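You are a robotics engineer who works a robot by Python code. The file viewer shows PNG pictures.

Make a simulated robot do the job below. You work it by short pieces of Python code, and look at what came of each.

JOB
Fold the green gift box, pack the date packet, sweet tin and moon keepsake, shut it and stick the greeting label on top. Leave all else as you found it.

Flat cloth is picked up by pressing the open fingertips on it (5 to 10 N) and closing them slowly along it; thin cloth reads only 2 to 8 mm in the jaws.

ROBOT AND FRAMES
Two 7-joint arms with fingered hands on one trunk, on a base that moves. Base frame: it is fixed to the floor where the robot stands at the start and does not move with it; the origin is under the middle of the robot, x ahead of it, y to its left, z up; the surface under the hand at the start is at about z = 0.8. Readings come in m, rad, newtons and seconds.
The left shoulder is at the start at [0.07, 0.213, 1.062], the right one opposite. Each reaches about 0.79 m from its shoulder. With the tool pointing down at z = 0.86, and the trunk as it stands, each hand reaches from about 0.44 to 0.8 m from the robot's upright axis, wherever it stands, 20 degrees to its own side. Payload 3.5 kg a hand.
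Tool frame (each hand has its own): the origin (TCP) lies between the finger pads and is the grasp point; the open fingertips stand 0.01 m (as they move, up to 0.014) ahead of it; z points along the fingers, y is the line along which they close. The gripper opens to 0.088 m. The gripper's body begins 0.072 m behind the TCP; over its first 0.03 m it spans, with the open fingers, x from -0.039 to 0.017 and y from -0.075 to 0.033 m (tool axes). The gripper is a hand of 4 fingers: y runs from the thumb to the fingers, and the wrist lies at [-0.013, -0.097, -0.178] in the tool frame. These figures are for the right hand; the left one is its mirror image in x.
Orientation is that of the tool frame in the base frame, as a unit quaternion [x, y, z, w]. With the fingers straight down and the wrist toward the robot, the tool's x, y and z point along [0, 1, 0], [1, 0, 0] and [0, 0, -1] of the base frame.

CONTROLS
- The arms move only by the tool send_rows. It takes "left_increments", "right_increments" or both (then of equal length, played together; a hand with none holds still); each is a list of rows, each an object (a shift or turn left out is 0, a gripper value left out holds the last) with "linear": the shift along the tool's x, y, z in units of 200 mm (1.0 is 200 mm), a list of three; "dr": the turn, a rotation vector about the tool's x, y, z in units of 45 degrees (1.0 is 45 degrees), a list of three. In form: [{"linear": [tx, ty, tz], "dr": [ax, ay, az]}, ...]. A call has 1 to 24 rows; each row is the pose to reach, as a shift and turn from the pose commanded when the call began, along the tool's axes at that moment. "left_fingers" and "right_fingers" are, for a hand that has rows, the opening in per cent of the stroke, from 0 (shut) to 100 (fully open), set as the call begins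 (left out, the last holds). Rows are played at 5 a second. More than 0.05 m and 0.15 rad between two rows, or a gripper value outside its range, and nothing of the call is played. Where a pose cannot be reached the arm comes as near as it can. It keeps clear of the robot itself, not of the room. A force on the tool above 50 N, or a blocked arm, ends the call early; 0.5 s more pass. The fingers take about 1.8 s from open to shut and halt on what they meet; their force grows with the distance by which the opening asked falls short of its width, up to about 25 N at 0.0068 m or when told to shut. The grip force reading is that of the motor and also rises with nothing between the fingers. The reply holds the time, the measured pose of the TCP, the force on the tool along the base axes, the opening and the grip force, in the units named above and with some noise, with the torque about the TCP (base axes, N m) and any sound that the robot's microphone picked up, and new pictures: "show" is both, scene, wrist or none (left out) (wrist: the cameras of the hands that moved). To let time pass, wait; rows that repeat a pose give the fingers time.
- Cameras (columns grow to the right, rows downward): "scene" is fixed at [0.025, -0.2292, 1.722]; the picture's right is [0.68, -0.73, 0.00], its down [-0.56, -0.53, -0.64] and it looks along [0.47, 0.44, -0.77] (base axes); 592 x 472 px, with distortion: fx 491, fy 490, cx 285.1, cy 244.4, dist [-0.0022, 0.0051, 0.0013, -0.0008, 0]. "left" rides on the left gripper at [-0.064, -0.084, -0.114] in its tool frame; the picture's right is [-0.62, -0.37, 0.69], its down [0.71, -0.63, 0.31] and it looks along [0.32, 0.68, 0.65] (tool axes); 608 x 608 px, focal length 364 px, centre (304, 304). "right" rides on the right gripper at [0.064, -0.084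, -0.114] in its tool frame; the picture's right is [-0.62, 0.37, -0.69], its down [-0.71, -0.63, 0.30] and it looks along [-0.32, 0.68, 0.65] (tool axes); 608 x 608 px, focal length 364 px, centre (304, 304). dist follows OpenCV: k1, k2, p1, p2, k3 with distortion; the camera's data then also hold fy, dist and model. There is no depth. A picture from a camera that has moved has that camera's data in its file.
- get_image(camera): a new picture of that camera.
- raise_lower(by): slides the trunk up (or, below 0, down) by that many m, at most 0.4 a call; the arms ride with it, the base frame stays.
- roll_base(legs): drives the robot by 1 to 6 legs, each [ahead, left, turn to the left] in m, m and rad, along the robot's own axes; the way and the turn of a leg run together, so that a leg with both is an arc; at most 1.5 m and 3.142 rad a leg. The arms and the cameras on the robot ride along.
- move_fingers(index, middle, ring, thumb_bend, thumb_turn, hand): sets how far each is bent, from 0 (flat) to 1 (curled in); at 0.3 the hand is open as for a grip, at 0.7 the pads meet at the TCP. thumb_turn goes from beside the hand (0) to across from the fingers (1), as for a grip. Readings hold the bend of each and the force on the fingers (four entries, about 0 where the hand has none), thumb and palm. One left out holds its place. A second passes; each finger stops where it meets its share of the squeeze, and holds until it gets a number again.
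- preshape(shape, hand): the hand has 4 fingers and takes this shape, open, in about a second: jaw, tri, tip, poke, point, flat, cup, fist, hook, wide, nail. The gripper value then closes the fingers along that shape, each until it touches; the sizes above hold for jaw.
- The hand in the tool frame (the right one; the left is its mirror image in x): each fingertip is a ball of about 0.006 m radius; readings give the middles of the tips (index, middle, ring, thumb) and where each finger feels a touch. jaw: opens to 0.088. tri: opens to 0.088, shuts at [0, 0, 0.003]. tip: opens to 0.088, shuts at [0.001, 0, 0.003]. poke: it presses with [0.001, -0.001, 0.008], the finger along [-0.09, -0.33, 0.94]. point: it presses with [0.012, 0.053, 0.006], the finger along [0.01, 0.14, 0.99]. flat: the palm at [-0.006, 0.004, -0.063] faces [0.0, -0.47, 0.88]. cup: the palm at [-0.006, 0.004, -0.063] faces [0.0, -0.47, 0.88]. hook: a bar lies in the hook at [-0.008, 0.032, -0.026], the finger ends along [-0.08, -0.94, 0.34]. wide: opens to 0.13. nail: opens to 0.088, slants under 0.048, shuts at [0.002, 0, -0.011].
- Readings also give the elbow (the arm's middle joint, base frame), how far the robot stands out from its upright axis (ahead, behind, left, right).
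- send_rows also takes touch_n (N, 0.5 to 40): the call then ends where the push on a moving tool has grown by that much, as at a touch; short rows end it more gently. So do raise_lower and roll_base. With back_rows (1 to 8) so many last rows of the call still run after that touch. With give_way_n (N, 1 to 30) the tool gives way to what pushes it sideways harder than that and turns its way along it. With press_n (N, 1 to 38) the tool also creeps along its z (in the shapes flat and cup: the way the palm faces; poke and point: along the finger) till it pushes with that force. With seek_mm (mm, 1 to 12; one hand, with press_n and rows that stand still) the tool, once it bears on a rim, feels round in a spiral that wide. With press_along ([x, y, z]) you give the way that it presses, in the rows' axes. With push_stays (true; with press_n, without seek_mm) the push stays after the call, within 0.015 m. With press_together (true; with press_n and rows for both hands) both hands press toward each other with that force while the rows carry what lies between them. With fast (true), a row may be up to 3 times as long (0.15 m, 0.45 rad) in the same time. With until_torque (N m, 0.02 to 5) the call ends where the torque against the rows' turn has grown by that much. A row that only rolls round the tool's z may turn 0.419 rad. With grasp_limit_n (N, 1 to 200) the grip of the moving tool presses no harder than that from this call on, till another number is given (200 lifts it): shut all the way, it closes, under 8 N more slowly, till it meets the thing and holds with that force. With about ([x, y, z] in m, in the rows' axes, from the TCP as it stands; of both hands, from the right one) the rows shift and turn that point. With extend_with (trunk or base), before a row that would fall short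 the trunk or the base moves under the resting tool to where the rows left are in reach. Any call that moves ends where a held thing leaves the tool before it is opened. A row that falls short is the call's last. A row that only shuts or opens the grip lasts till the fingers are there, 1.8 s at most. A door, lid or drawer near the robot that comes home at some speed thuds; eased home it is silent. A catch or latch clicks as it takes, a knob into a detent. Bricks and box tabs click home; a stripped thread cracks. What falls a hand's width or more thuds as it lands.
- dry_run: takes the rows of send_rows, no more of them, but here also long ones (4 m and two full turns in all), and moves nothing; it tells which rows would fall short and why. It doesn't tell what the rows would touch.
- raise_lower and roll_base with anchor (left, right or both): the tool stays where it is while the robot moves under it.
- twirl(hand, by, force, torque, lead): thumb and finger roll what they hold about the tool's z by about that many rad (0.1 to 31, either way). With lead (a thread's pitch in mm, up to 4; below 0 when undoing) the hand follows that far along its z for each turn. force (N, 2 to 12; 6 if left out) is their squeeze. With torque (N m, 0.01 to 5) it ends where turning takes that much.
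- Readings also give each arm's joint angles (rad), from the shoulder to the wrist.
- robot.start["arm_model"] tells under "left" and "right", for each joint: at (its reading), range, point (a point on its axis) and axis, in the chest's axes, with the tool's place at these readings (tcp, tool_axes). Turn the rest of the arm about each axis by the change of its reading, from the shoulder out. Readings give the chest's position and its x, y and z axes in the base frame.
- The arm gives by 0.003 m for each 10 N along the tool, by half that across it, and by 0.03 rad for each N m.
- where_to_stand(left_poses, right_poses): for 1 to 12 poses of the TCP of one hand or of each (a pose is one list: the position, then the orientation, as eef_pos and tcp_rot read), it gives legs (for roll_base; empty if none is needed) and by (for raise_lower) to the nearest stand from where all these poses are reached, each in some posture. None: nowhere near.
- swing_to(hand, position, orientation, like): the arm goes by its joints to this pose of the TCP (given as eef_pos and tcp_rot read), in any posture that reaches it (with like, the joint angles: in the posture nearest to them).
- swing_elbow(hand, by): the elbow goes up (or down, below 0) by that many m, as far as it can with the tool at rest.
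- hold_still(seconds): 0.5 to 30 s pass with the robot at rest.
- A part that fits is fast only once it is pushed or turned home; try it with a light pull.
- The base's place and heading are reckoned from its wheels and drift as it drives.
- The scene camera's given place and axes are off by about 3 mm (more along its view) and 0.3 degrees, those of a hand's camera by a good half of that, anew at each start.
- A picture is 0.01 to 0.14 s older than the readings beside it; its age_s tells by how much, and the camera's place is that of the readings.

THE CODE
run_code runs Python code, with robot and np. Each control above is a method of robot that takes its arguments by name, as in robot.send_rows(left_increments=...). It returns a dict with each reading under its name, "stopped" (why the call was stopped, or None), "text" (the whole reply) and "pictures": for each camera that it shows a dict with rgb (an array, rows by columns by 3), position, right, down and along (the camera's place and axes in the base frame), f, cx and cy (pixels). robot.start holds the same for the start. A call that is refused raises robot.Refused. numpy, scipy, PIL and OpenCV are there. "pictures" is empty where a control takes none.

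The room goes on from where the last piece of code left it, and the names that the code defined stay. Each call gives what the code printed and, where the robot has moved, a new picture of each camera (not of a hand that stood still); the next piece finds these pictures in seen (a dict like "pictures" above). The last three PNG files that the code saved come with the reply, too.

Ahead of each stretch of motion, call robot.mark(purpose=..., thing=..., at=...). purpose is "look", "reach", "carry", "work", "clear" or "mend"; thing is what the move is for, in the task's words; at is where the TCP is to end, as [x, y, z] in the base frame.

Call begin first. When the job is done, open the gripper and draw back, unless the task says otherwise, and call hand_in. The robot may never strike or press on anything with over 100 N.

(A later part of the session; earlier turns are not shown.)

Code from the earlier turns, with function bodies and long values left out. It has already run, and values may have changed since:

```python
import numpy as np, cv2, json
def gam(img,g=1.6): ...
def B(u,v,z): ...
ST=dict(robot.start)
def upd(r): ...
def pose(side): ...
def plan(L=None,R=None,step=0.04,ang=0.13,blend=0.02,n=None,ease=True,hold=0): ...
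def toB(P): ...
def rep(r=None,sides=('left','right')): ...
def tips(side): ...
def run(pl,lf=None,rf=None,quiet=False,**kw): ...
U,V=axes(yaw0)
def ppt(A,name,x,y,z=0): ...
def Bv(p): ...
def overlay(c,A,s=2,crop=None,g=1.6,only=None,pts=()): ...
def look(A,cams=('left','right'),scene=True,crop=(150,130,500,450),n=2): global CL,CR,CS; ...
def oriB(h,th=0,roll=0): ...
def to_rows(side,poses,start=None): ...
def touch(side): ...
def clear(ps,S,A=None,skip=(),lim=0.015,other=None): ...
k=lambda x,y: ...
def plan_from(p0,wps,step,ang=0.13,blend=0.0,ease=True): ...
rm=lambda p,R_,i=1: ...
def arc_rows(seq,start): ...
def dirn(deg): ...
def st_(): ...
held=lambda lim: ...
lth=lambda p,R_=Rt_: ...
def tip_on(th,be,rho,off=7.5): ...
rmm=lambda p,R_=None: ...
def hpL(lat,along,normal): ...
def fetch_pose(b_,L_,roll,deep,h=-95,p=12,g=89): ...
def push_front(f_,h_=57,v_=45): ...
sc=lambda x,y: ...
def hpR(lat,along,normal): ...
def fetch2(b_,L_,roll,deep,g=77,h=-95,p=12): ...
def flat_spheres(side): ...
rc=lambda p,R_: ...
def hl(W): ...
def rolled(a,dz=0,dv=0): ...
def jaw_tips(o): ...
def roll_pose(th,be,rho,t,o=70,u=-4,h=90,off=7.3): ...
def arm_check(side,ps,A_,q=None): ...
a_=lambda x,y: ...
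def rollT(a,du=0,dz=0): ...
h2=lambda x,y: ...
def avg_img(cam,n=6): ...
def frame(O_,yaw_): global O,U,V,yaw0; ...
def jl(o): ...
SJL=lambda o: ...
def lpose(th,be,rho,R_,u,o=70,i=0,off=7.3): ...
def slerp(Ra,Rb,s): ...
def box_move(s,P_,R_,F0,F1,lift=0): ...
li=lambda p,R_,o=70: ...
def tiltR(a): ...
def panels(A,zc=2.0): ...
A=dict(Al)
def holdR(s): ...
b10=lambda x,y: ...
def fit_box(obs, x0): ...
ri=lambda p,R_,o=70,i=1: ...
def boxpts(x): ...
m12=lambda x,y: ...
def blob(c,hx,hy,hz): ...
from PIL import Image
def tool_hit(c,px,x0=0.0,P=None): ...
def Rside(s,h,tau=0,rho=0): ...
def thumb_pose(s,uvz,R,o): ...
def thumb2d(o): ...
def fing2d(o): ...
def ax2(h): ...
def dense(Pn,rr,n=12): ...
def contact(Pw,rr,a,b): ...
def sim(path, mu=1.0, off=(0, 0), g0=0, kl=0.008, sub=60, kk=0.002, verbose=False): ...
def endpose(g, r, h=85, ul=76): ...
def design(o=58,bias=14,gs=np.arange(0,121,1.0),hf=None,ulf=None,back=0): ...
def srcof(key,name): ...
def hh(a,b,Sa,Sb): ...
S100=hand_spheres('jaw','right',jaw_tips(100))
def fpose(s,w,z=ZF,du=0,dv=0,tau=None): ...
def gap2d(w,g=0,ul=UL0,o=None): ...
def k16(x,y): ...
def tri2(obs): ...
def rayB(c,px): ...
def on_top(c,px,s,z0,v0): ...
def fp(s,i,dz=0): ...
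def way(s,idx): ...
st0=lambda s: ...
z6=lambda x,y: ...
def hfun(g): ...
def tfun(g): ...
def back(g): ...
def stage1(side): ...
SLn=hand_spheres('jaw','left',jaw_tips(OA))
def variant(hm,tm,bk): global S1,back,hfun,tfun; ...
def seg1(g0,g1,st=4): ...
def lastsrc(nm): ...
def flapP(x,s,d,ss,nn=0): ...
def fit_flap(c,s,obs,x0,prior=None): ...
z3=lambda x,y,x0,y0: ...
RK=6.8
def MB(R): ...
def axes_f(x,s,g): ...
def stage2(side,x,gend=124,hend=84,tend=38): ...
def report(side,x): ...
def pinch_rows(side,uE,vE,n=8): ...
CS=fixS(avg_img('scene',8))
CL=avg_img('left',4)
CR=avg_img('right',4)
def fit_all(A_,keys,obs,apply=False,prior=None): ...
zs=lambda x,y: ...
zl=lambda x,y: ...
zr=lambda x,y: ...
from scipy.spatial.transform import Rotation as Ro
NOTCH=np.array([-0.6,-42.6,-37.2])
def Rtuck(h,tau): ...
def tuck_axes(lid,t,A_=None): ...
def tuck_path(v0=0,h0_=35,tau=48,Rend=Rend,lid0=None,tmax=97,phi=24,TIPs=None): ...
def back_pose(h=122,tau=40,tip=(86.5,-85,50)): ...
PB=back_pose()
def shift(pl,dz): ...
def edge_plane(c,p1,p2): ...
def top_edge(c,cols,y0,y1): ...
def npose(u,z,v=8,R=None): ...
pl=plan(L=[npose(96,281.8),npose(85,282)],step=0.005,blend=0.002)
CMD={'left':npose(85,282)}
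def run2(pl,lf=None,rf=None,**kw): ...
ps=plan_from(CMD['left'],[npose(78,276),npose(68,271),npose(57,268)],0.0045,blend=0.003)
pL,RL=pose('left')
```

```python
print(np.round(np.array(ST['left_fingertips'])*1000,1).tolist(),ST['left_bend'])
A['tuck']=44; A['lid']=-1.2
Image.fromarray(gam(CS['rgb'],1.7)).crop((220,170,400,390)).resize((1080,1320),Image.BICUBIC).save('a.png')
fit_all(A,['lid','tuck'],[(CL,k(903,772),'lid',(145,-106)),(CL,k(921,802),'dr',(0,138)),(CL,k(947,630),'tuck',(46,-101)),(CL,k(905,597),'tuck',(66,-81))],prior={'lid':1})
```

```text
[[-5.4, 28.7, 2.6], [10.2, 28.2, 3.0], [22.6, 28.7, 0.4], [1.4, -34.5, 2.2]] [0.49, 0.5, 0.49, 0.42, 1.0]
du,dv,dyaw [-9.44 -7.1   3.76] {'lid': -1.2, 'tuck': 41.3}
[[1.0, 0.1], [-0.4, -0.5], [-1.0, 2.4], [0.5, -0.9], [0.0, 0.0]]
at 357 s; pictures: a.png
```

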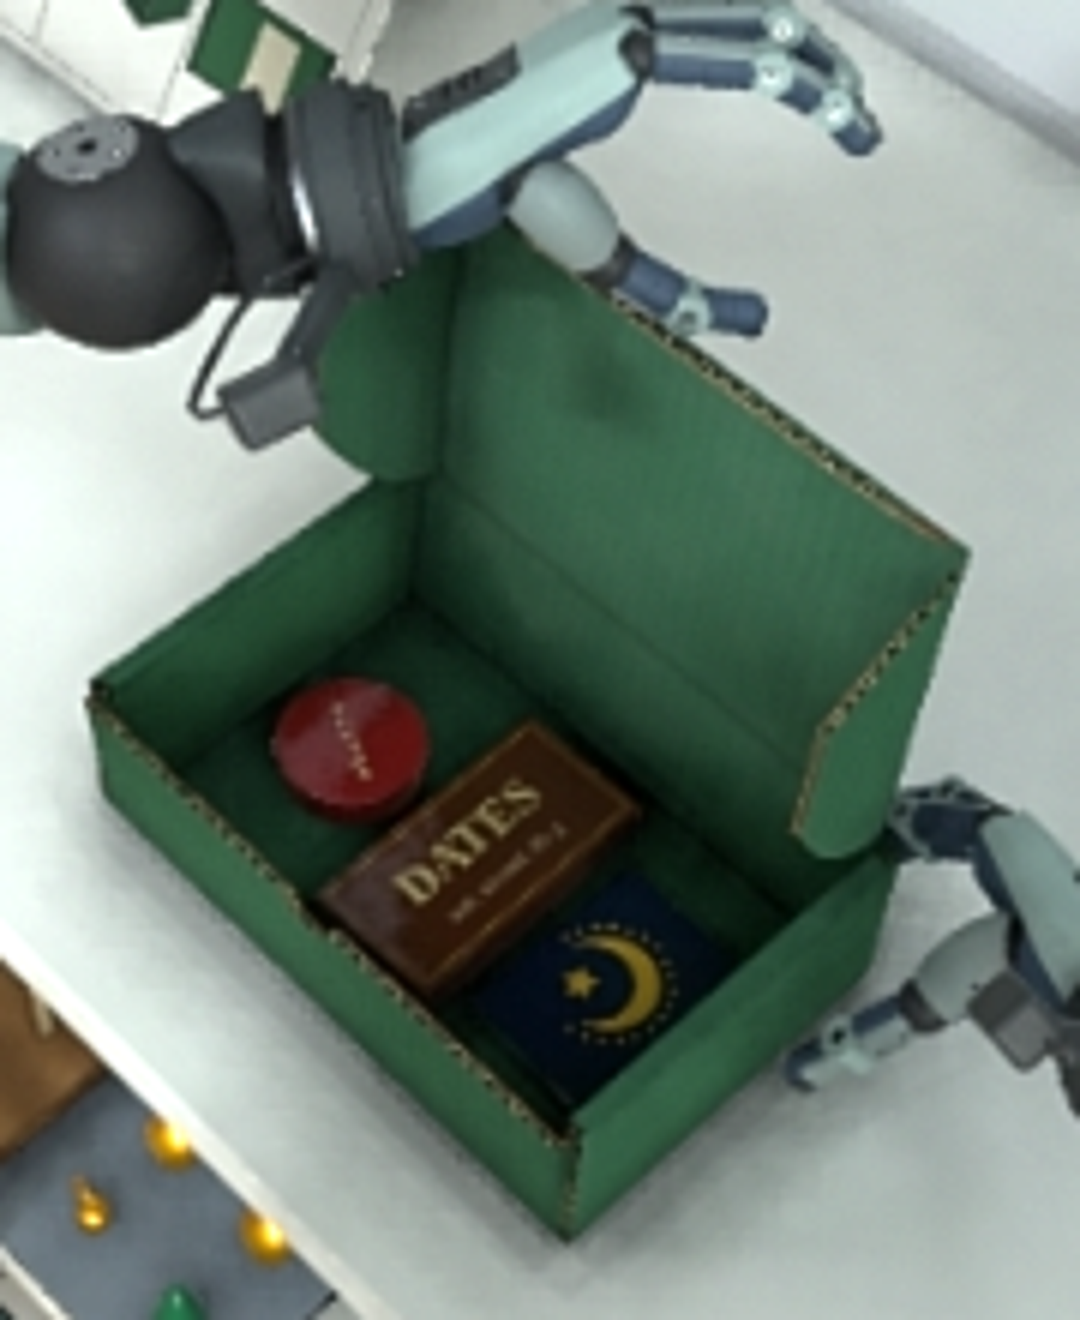

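```python
def roll_path(seq,pose0,c_world,TIPs,KNy=-37.,face=False):
    p,R=pose0; T=toB(p); M=MB(R); KNv=np.array([0,KNy,-17.])
    lid,t,_=seq[0]; o,ed,ev,en=tuck_axes(lid,t)
    cw=np.array(c_world,float); c_t=M.T@(cw-T); loc=np.array([(cw-o)@ed,cw[1],(cw-o)@en]); print('start loc',np.round(loc,1))
    out=[]
    for lid,t,R in seq[1:]:
        M=MB(R); o,ed,ev,en=tuck_axes(lid,t)
        T=o+loc[0]*ed+loc[1]*ev+loc[2]*en-M@c_t
        gp,c,rr=min([((T+M@c-o)@en-rr-1.5,c,rr) for c,rr in ((KNv,RK),(TIPs,6.3))],key=lambda q:q[0])
        if gp<0 or face:
            face=True; T=T-gp*en; cw=T+M@c-rr*en; c_t=M.T@(cw-T); loc=np.array([(cw-o)@ed,cw[1],1.5])
        out.append(dict(lid=lid,t=t,pose=(Bv(T),R),r=loc[0],v=loc[1],gap=gp,en=en))
    return out
Rend=oriB(-22,19); Rnow=pose('left')[1]
ts=np.linspace(44,86,43)
seq=[(np.interp(t,[44,86],[-1.2,3]),t,slerp(Rnow,Rend,np.interp(t,[68,86],[0,0.22]))) for t in ts]
RP=roll_path(seq,pose('left'),touch('left')[3],np.array([1.4,-32,2.2]))
for e in RP[::4]+[RP[-1]]: print(round(e['lid'],1),round(e['t']),np.round(toB(e['pose'][0])),round(e['r'],1),round(e['v'],1),round(e['gap'],1))
dP=CMD['left'][0]-pose('left')[0]; dR=CMD['left'][1]@pose('left')[1].T; print(np.round(dP*1000,1),np.round(Ro.from_matrix(dR).as_rotvec(),3))
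idx=list(range(3,42,4))+[41]
def with_off(e,f): return (e['pose'][0]+dP*f,Ro.from_rotvec(Ro.from_matrix(dR).as_rotvec()*f).as_matrix()@e['pose'][1])
ps=[with_off(RP[i],np.interp(i,[0,41],[1,0.65])) for i in idx]
print(clear([RP[i]['pose'] for i in idx],SLn,[dict(A,lid=RP[i]['lid'],tuck=RP[i]['t']) for i in idx],lim=0.015))
rows=to_rows('left',ps,CMD['left']); d_=robot.dry_run(left_increments=rows)['text'].split('\n')[0]; print(d_)
if 'every' in d_:
    robot.mark(purpose="work", thing="green gift box (tuck flap)", at=[float(x) for x in ps[-1][0]])
    r=run2({'left':ps},grasp_limit_n=200)
    A.update(lid=3,tuck=86)
    print(touch('left')[3],np.round(np.array(ST['left_fingertips'][3])*1000,1), ST['right_finger forces'])
    look(A)
```

```text
start loc [66.7 11.3  1. ]
-1.1 45 [ 98. -22. 292.] 66.7 11.3 5.1
-0.7 49 [ 93. -22. 289.] 66.7 11.3 4.0
-0.3 53 [ 88. -22. 285.] 66.7 11.3 2.9
0.1 57 [ 84. -22. 281.] 66.7 11.3 1.8
0.5 61 [ 80. -22. 277.] 66.7 11.3 0.6
0.9 65 [ 77. -22. 273.] 50.1 -8.8 -0.0
1.3 69 [ 74. -22. 270.] 49.6 -8.8 -0.0
1.7 73 [ 72. -23. 265.] 48.9 -9.1 -0.0
2.1 77 [ 71. -24. 262.] 33.5 -22.6 -0.0
2.5 81 [ 70. -25. 259.] 32.9 -22.8 -0.0
2.9 85 [ 69. -26. 256.] 32.3 -23.0 -0.0
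3.0 86 [ 69. -26. 255.] 32.1 -23.1 -0.0
[ 2.6  1.4 -3.9] [-0.004 -0.019 -0.006]
{'body/tuck': (13, 0), 'thumb/tuck': (4, 10)}
every row is in reach
t=359.4 stopped: None
   | left joints allow a turn about the tool's z of: [2.967, -0.698]
  left B [ 68.6 -25.9 257.1] ang [-40.7  48.2 -22.7] F [-0.9, -0.4, 7.2] open 0.0441 ff [0.1, 0.0, 0.0, 0.0, 6.3, 0.0] q [ 1.88  0.8   0.41  2.09 -1.02  0.33 -1.4 ]
[32.9, -12.5, 233.1] [ -1.  -29.8   2. ] [0.0, 0.0, 0.0, 0.1, 0.0, 0.0]
at 359 s; pictures: scene, left, a.png, b.png, c.png
```

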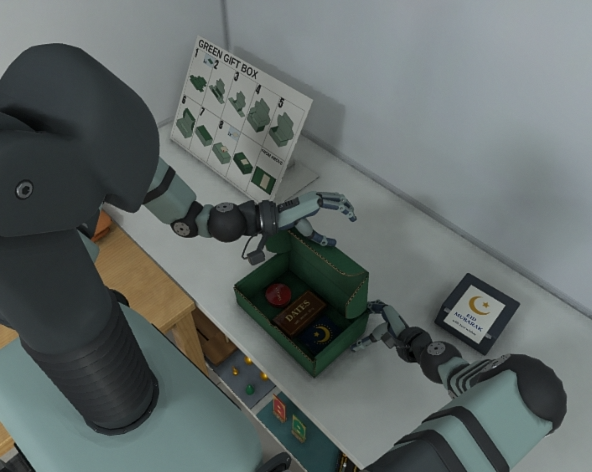

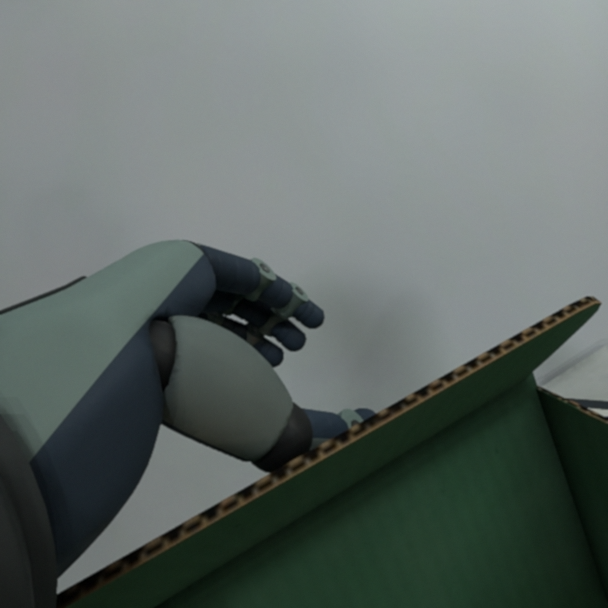

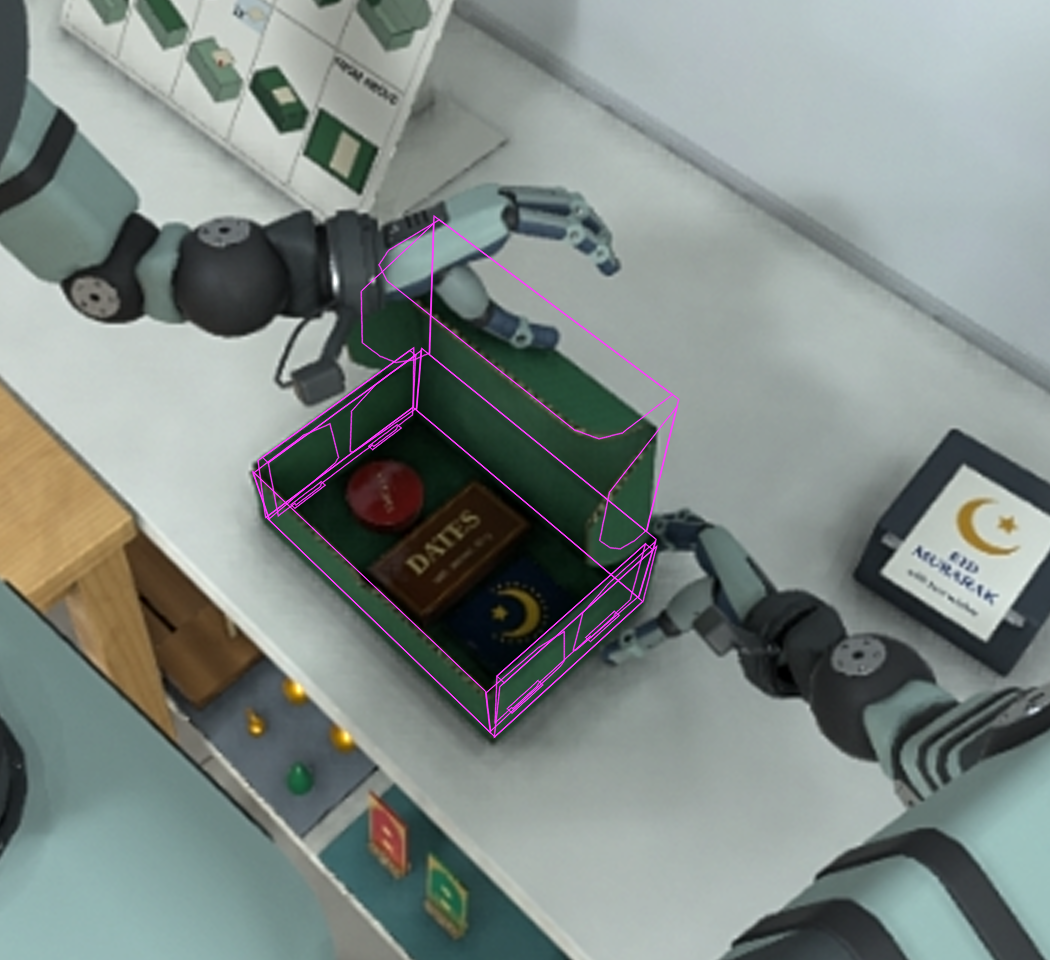

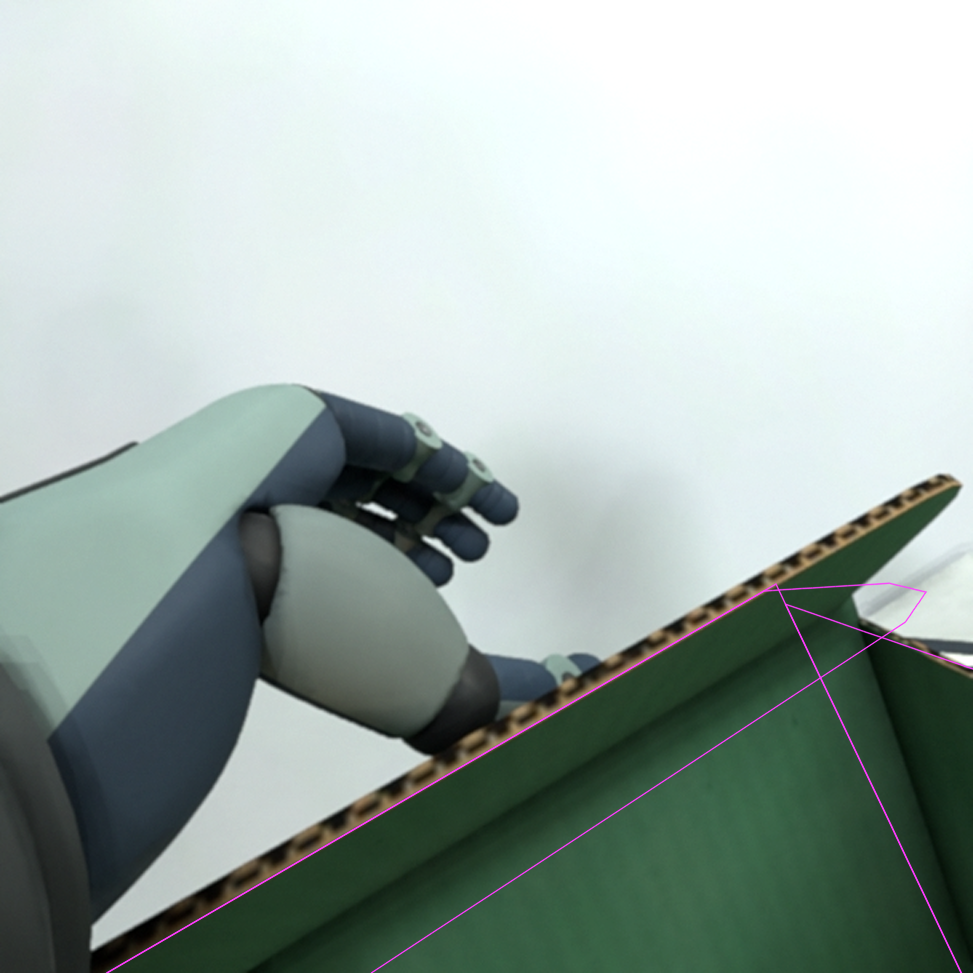

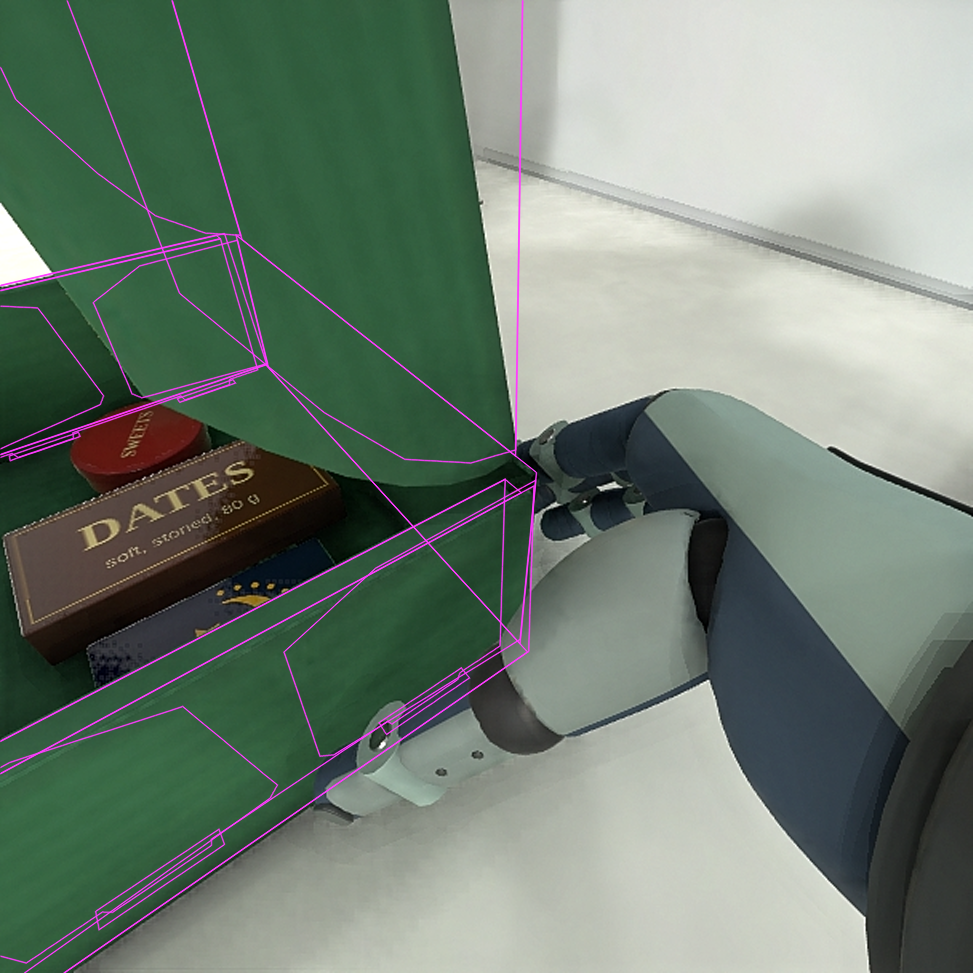

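```python
Image.fromarray(gam(CS['rgb'],1.7)).crop((250,190,400,340)).resize((1050,1050),Image.BICUBIC).save('a.png')
fit_all(A,['lid','tuck'],[(CL,k(853,598),'lid',(145,-106)),(CL,k(862,622),'dr',(0,138)),(CL,k(943,480),'tuck',(66,-81)),(CS,sc(657,430),'lid',(145,-106)),(CS,zs(568,1246),None,(-76,-120,0)),(CS,zs(107,803),None,(-76,120,0)),(CS,zs(868,968),None,(76,-120,0))])
o_,d1=rayB(CR,k(449,0)); t_=(-107.5-o_[1])/d1[1]; a_=o_+t_*d1; o_,d1=rayB(CR,k(513,452)); t_=(-107.5-o_[1])/d1[1]; b_=o_+t_*d1
print(a_,b_,np.degrees(np.arctan2(a_[0]-b_[0],a_[2]-b_[2])))
print(np.round(toB(tips('left')[3]),1),touch('left')[3],np.round(pose('left')[1].T@(B(*touch('left')[3])-pose('left')[0])*1000,1),ST['left_ft_torque'])
```

```text
du,dv,dyaw [-1.1  -1.04  0.34] {'lid': 13.8, 'tuck': 47.7}
[[0.6, -0.6], [0.0, -0.9], [-0.6, 0.8], [-2.6, -0.5], [0.5, 0.1], [-0.3, 0.1], [0.4, 0.1]]
[  65.6702 -107.5     167.3254] [  77.37   -107.5      78.3607] -7.491983781444386
[ 49.5 -24.9 234.2] [32.9, -12.5, 233.1] [ -0.6 -42.8 -14.1] [0.13, 0.2, 0.12]
at 359 s; pictures: a.png
```

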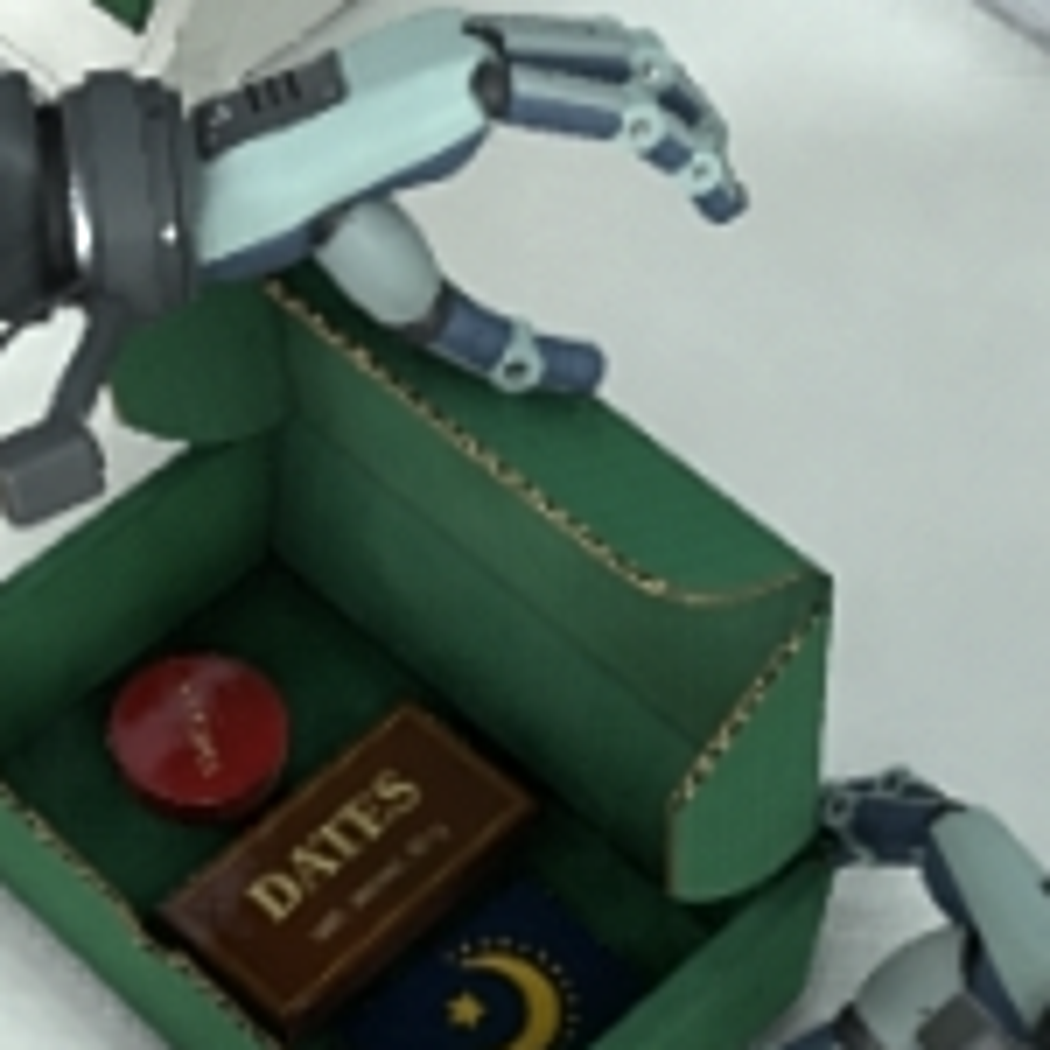

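```python
KN=np.array([0,-36.,-17.])
def tuck_path2(v0,h0_,tau,Rend,c_t0,t0=24,lid0=0,tmax=97,phi=14,TIPs=np.array([0,-30.,2])):
    R0_=Rtuck(h0_,tau)
    seq=[(lid0,t,R0_) for t in np.arange(t0,78,2.)]
    for f in np.linspace(0,1,61):
        seq.append((lid0+(180-A['b']-phi-lid0)*np.interp(f,[0,0.15,1],[0,0.0,1]),np.interp(f,[0,0.17],[78,tmax]),slerp(R0_,Rend,np.interp(f,[0.05,0.8],[0,1]))))
    o,ed,ev,en=tuck_axes(lid0,t0); cw=o+66*ed+v0*ev+1.0*en
    P0=(Bv(cw-MB(R0_)@c_t0),R0_)
    return roll_path(seq,P0,cw,TIPs,KNy=-36)
CN=np.array([0.5,-43,-34.])
for h_,tau in ((15,50),(18,52),(15,42)):
    TP=tuck_path2(8,h_,tau,oriB(-22,22),CN)
    sel=TP[::5]+[TP[-1]]
    ps=[(TP[0]['pose'][0]+np.array([0,0,0.03]),TP[0]['pose'][1])]+[e['pose'] for e in sel]
    print(h_,tau,robot.dry_run(left_increments=to_rows('left',ps,CMD['left']))['text'].split('\n')[0][:200])
    print(clear([e['pose'] for e in TP[::3]],SLn,[dict(A,lid=e['lid'],tuck=e['t']) for e in TP[::3]],lim=0.02,other=(S100,PB)))
    print([(round(e['lid']),round(e['t']),round(e['r'])) for e in sel])
```

```text
start loc [66.  8.  1.]
15 50 every row is in reach
{'body/tuck': (13, 0), 'wrist/tuck': (19, 0), 'thumb/tuck': (0, 28), 'fingers/lid': (1, 28), 'fingers/tuck': (16, 22), 'thumb/lid': (13, 28), 'thumb/f': (16, 28)}
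[(0, 26, 66), (0, 36, 66), (0, 46, 66), (0, 56, 66), (0, 66, 66), (0, 76, 66), (0, 85, 55), (0, 95, 53), (8, 97, 37), (16, 97, 36), (23, 97, 34), (31, 97, 33), (39, 97, 32), (47, 97, 30), (55, 97, 29), (63, 97, 28), (70, 97, 27), (78, 97, 26), (80, 97, 26)]
start loc [66.  8.  1.]
18 52 every row is in reach
{'body/tuck': (11, 0), 'wrist/tuck': (17, 0), 'thumb/tuck': (0, 28), 'fingers/lid': (0, 28), 'fingers/tuck': (15, 21), 'thumb/lid': (13, 28), 'thumb/f': (15, 28)}
[(0, 26, 66), (0, 36, 66), (0, 46, 66), (0, 56, 66), (0, 66, 66), (0, 76, 56), (0, 85, 55), (0, 95, 39), (8, 97, 38), (16, 97, 36), (23, 97, 35), (31, 97, 34), (39, 97, 33), (47, 97, 31), (55, 97, 30), (63, 97, 29), (70, 97, 28), (78, 97, 27), (80, 97, 27)]
start loc [66.  8.  1.]
15 42 every row is in reach
{'thumb/tuck': (0, 28), 'fingers/lid': (5, 28), 'fingers/tuck': (19, 22), 'thumb/lid': (11, 28), 'thumb/f': (19, 28)}
[(0, 26, 66), (0, 36, 66), (0, 46, 66), (0, 56, 66), (0, 66, 66), (0, 76, 66), (0, 85, 53), (0, 95, 35), (8, 97, 34), (16, 97, 32), (23, 97, 31), (31, 97, 30), (39, 97, 28), (47, 97, 27), (55, 97, 26), (63, 97, 24), (70, 97, 23), (78, 97, 23), (80, 97, 22)]
at 359 s; pictures: scene
```

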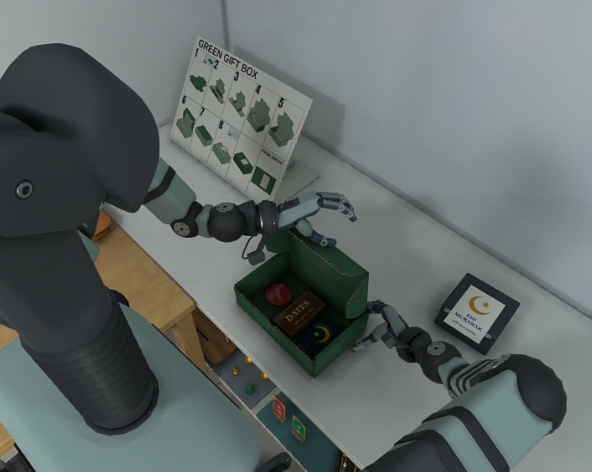

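```python
R_T=Rtuck(16,48); Rn=CMD['left'][1]
print(np.round(toB(pose('left')[0]+pose('left')[1]@NOTCH/1000),1))
ps=plan_from(CMD['left'],[npose(42,277,R=slerp(Rn,R_T,0.3)),npose(58,297,R=R_T)],0.016,0.11,blend=0.006)
print(len(ps))
robot.mark(purpose="mend", thing="green gift box (tuck flap)", at=[float(x) for x in ps[-1][0]])
r=run2({'left':ps})
A.update(lid=0,tuck=20)
print(np.round(np.array(ST['left_fingertips'][3])*1000,1))
look(A)
```

```text
[ 21.3   2.9 245.8]
7
t=361.3 stopped: None
   | left joints allow a turn about the tool's z of: [2.443, -1.222]
  left B [ 93.  -19.7 331.5] ang [-50.7  74.1 -11.8] F [-0.6, 0.2, 0.2] open 0.046 ff [0.0, 0.0, 0.1, 0.1, 0.0, 0.0] q [ 1.63  0.81  0.68  1.86 -1.32  0.07 -1.57]
[ -0.1 -28.7   2.9]
at 361 s; pictures: scene, left, a.png, b.png, c.png
```

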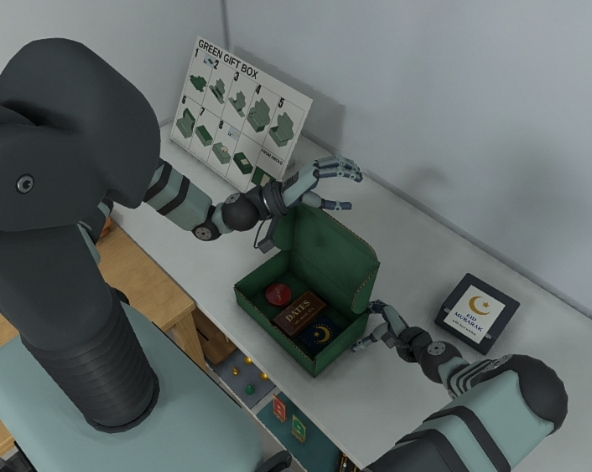

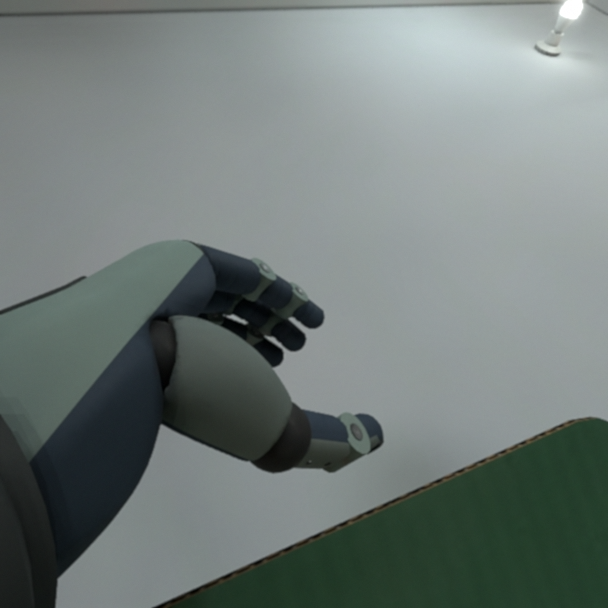

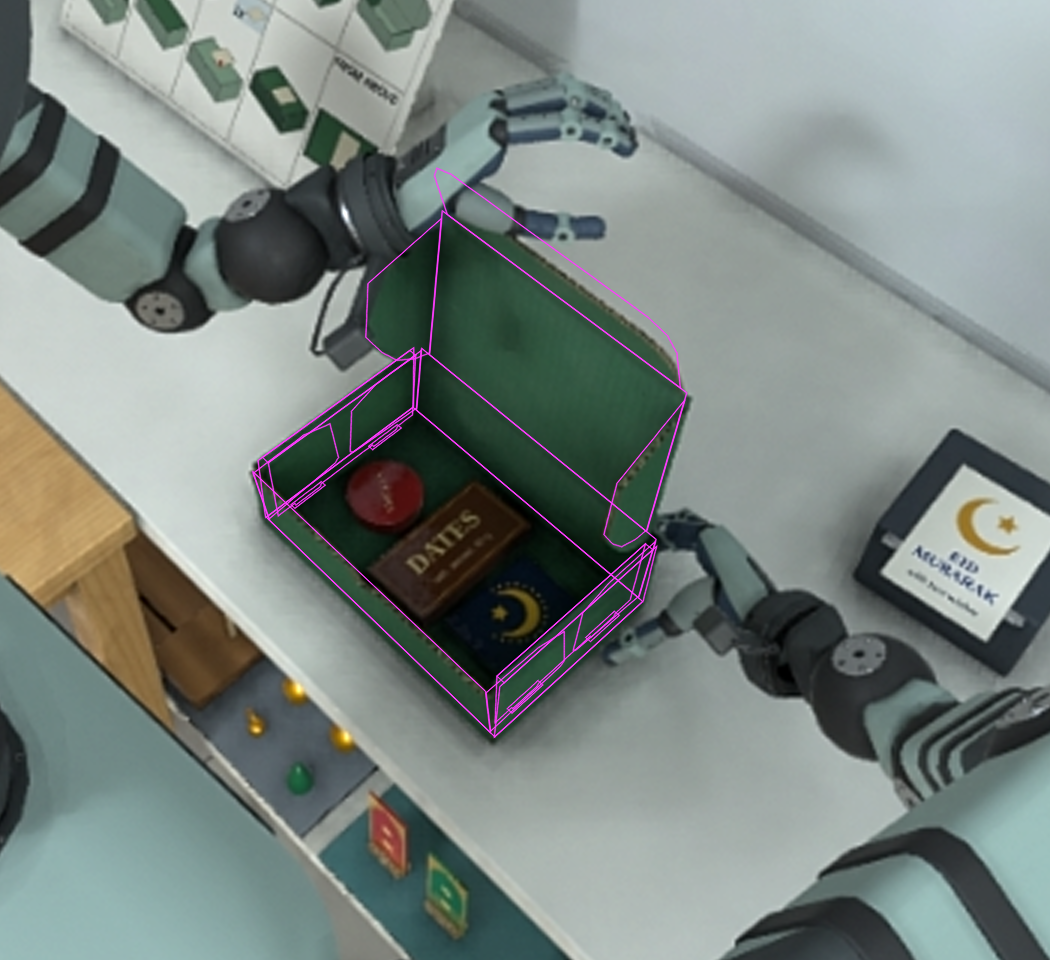

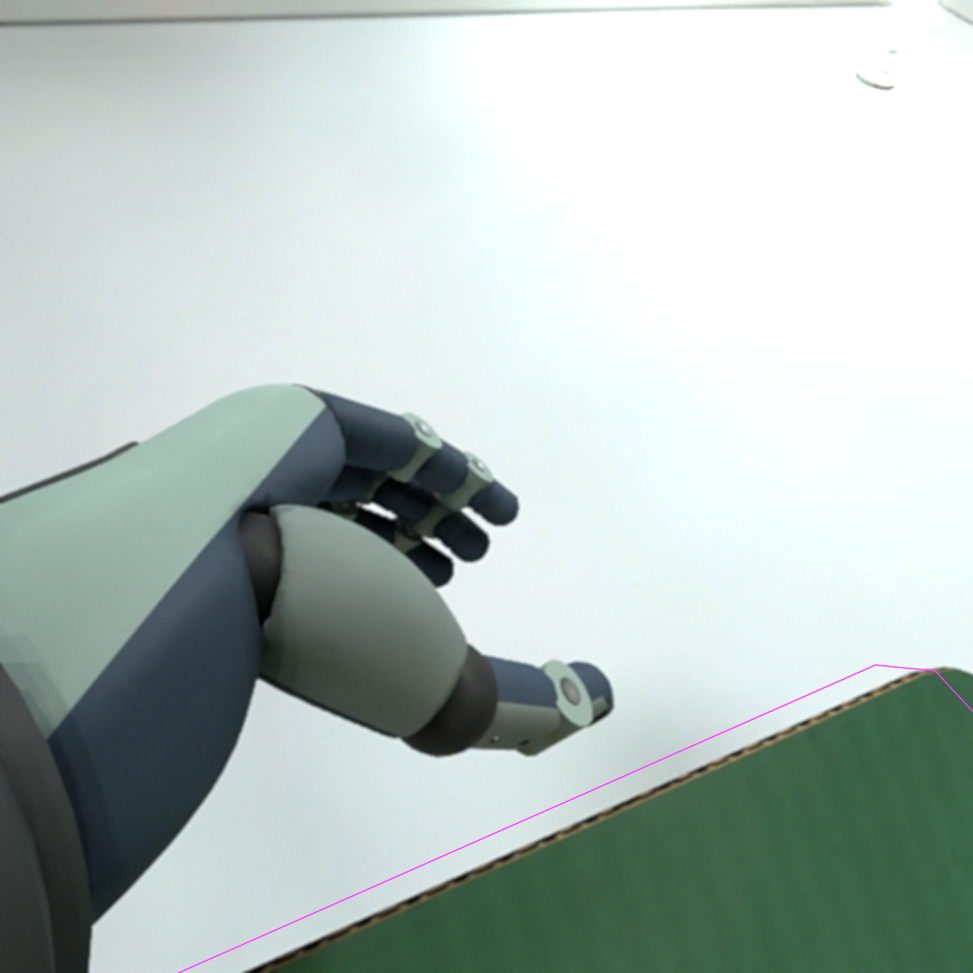

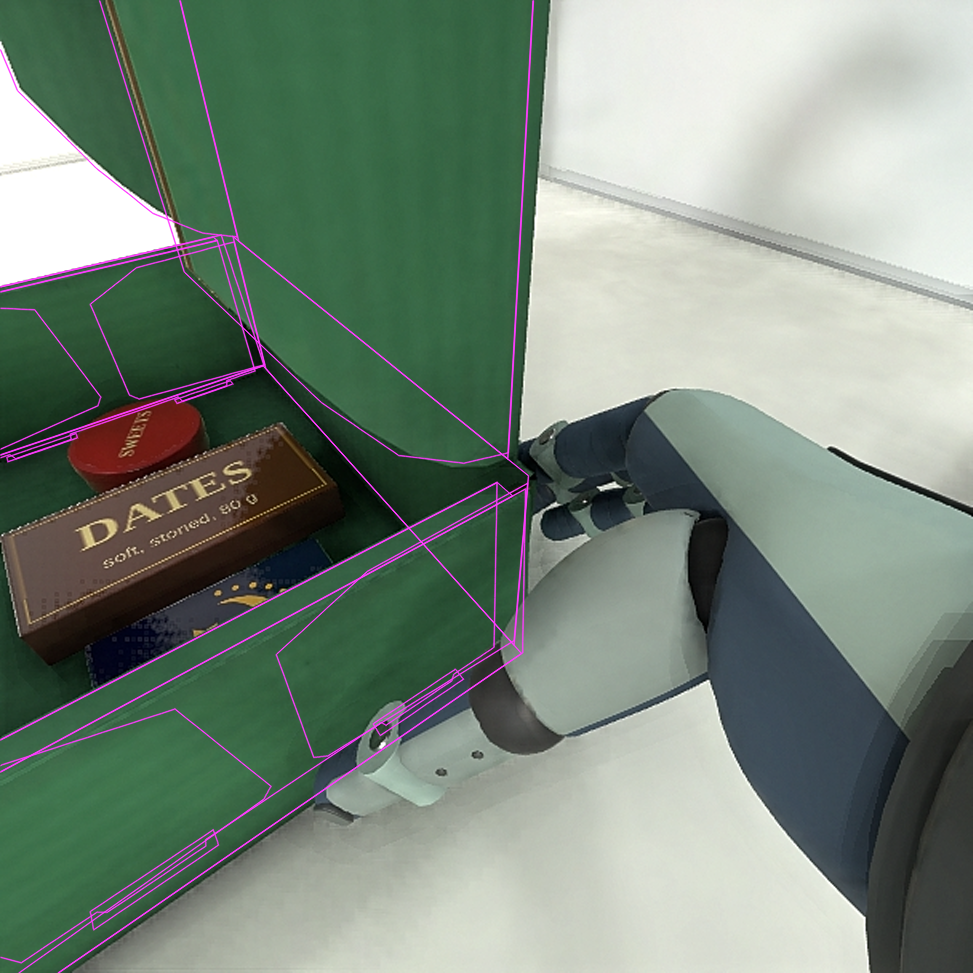

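```python
Image.fromarray(gam(CS['rgb'],1.7)).crop((290,190,400,300)).resize((990,990),Image.BICUBIC).save('a.png')
n2,d2=edge_plane(CL,k(255,971),k(915,676))
n1,d1=edge_plane(CS,sc(550,266),sc(655,345))
for v in (40,8,-30):
    print(v,np.round(np.linalg.solve(np.array([n1[[0,2]],n2[[0,2]]]),[d1-n1[1]*v,d2-n2[1]*v]),1))
for lid,t in ((0,28),(0,32),(-1,30)): print(lid,t,np.round(ppt(dict(A,lid=lid,tuck=t),'tuck',66,0),1))
Image.fromarray(overlay(CS,dict(A,lid=-0.5,tuck=30),9,(290,190,400,300),1.7,only=['tuck','lid'])).save('b.png')
```

```text
40 [ 61.5 279.7]
8 [ 61.2 279.5]
-30 [ 61.  279.2]
0 28 [ 61.5   0.  279.2]
0 32 [ 57.4   0.  277.2]
-1 30 [ 63.    0.  278.5]
at 361 s; pictures: a.png, b.png
```

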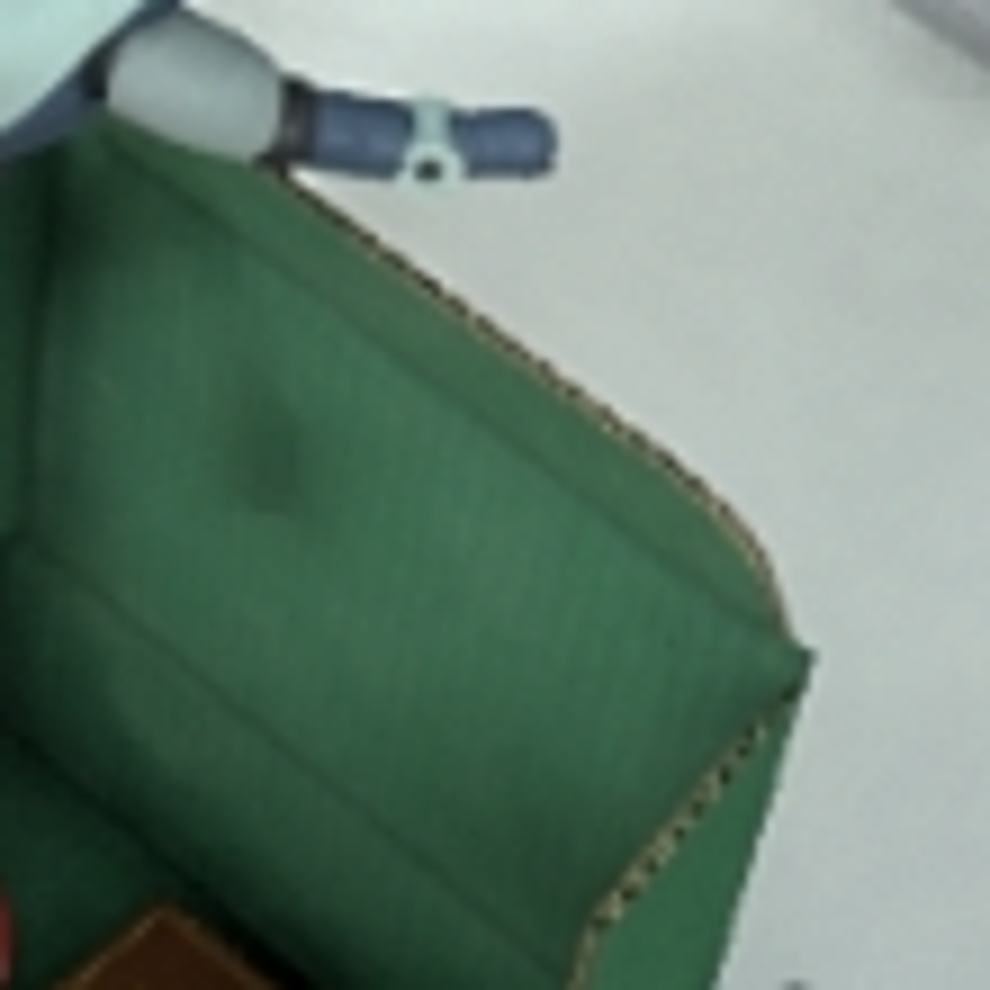

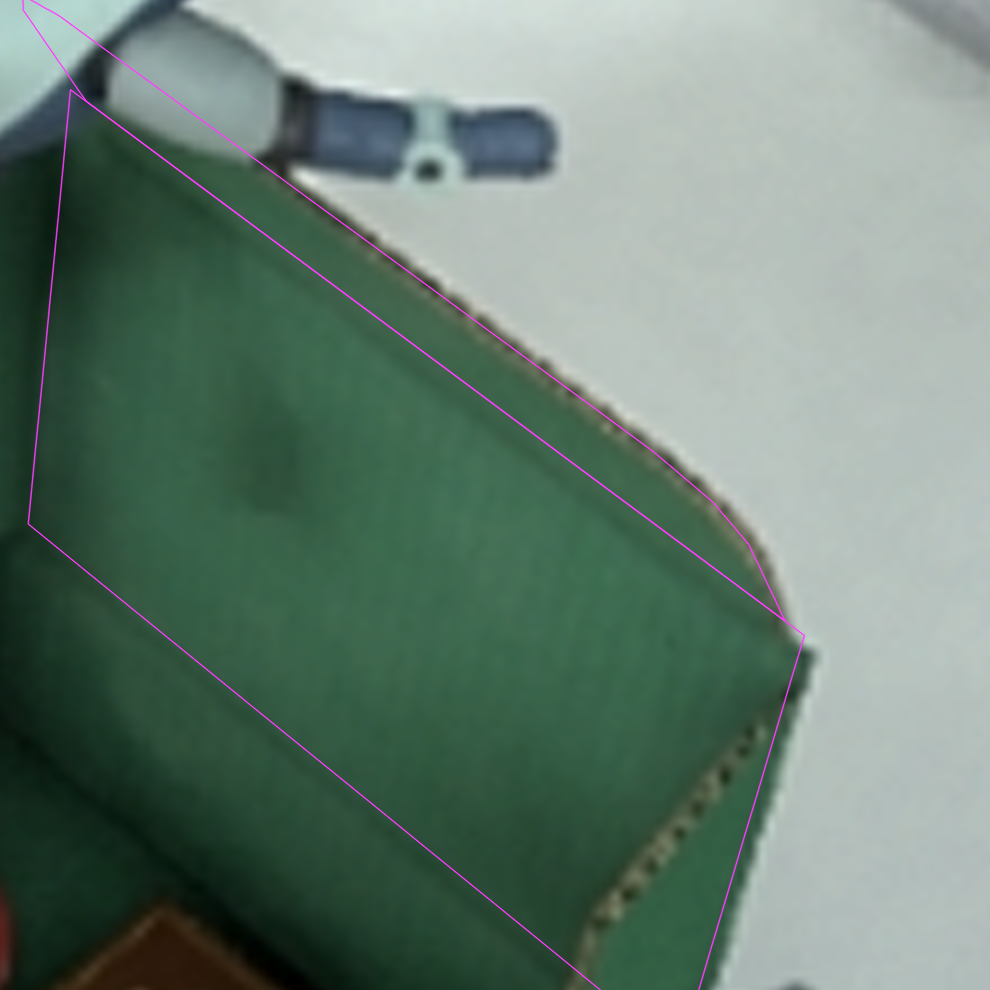

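```python
A.update(lid=0,tuck=28)
Rend=oriB(-22,22)
o,ed,ev,en=tuck_axes(0,28); cw=o+66*ed+8*ev+1.0*en; P0=(Bv(cw-MB(R_T)@CN),R_T)
ts=np.arange(28,92.1,1.)
seq=[(np.interp(t,[28,92],[0,1]),t,slerp(R_T,Rend,np.interp(t,[82,92],[0,0.08]))) for t in ts]
RP=roll_path(seq,P0,cw,np.array([0,-29.5,2]),KNy=-36)
def off(e,W):
    return (e['pose'][0]+(np.array([0,0,-0.5])+0.25*U)*W/1000,e['pose'][1])
idx=list(range(4,64,5))+[63]
ps=[(P0[0]+np.array([0,0,0.009]),R_T),(P0[0]+np.array([0,0,0.002]),R_T)]+[off(RP[i],np.interp(RP[i]['t'],[28,48,92],[0,5,4])) for i in idx]
print([(round(RP[i]['t']),round(RP[i]['r'])) for i in idx],len(ps))
d_=robot.dry_run(left_increments=to_rows('left',ps,CMD['left']))['text'].split('\n')[0]; print(d_)
if 'every' in d_:
    robot.mark(purpose="work", thing="green gift box (tuck flap)", at=[float(x) for x in ps[-1][0]])
    r=run2({'left':ps})
    A.update(lid=1,tuck=92)
    print(touch('left')[3],np.round(pose('left')[1].T@(B(*touch('left')[3])-pose('left')[0])*1000,1),np.round(np.array(ST['left_fingertips'][3])*1000,1))
    look(A)
```

```text
start loc [66.  8.  1.]
[(33, 66), (38, 66), (43, 66), (48, 66), (53, 66), (58, 66), (63, 66), (68, 66), (73, 66), (78, 55), (83, 54), (88, 53), (92, 53)] 15
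every row is in reach
t=364.7 stopped: None
   | left joints allow a turn about the tool's z of: [2.269, -1.396]
  left B [ 56.  -19.8 259.4] ang [-48.4  70.4 -12.2] F [-0.4, -0.2, 4.6] open 0.0445 ff [0.0, 0.0, 0.0, 0.0, 4.3, 0.1] q [ 1.28  0.94  0.94  1.93 -1.16 -0.06 -1.8 ]
[33.3, -7.6, 223.2] [  0.6 -42.2 -14. ] [  0.1 -28.4   2.1]
at 365 s; pictures: scene, left, a.png, b.png, c.png
```

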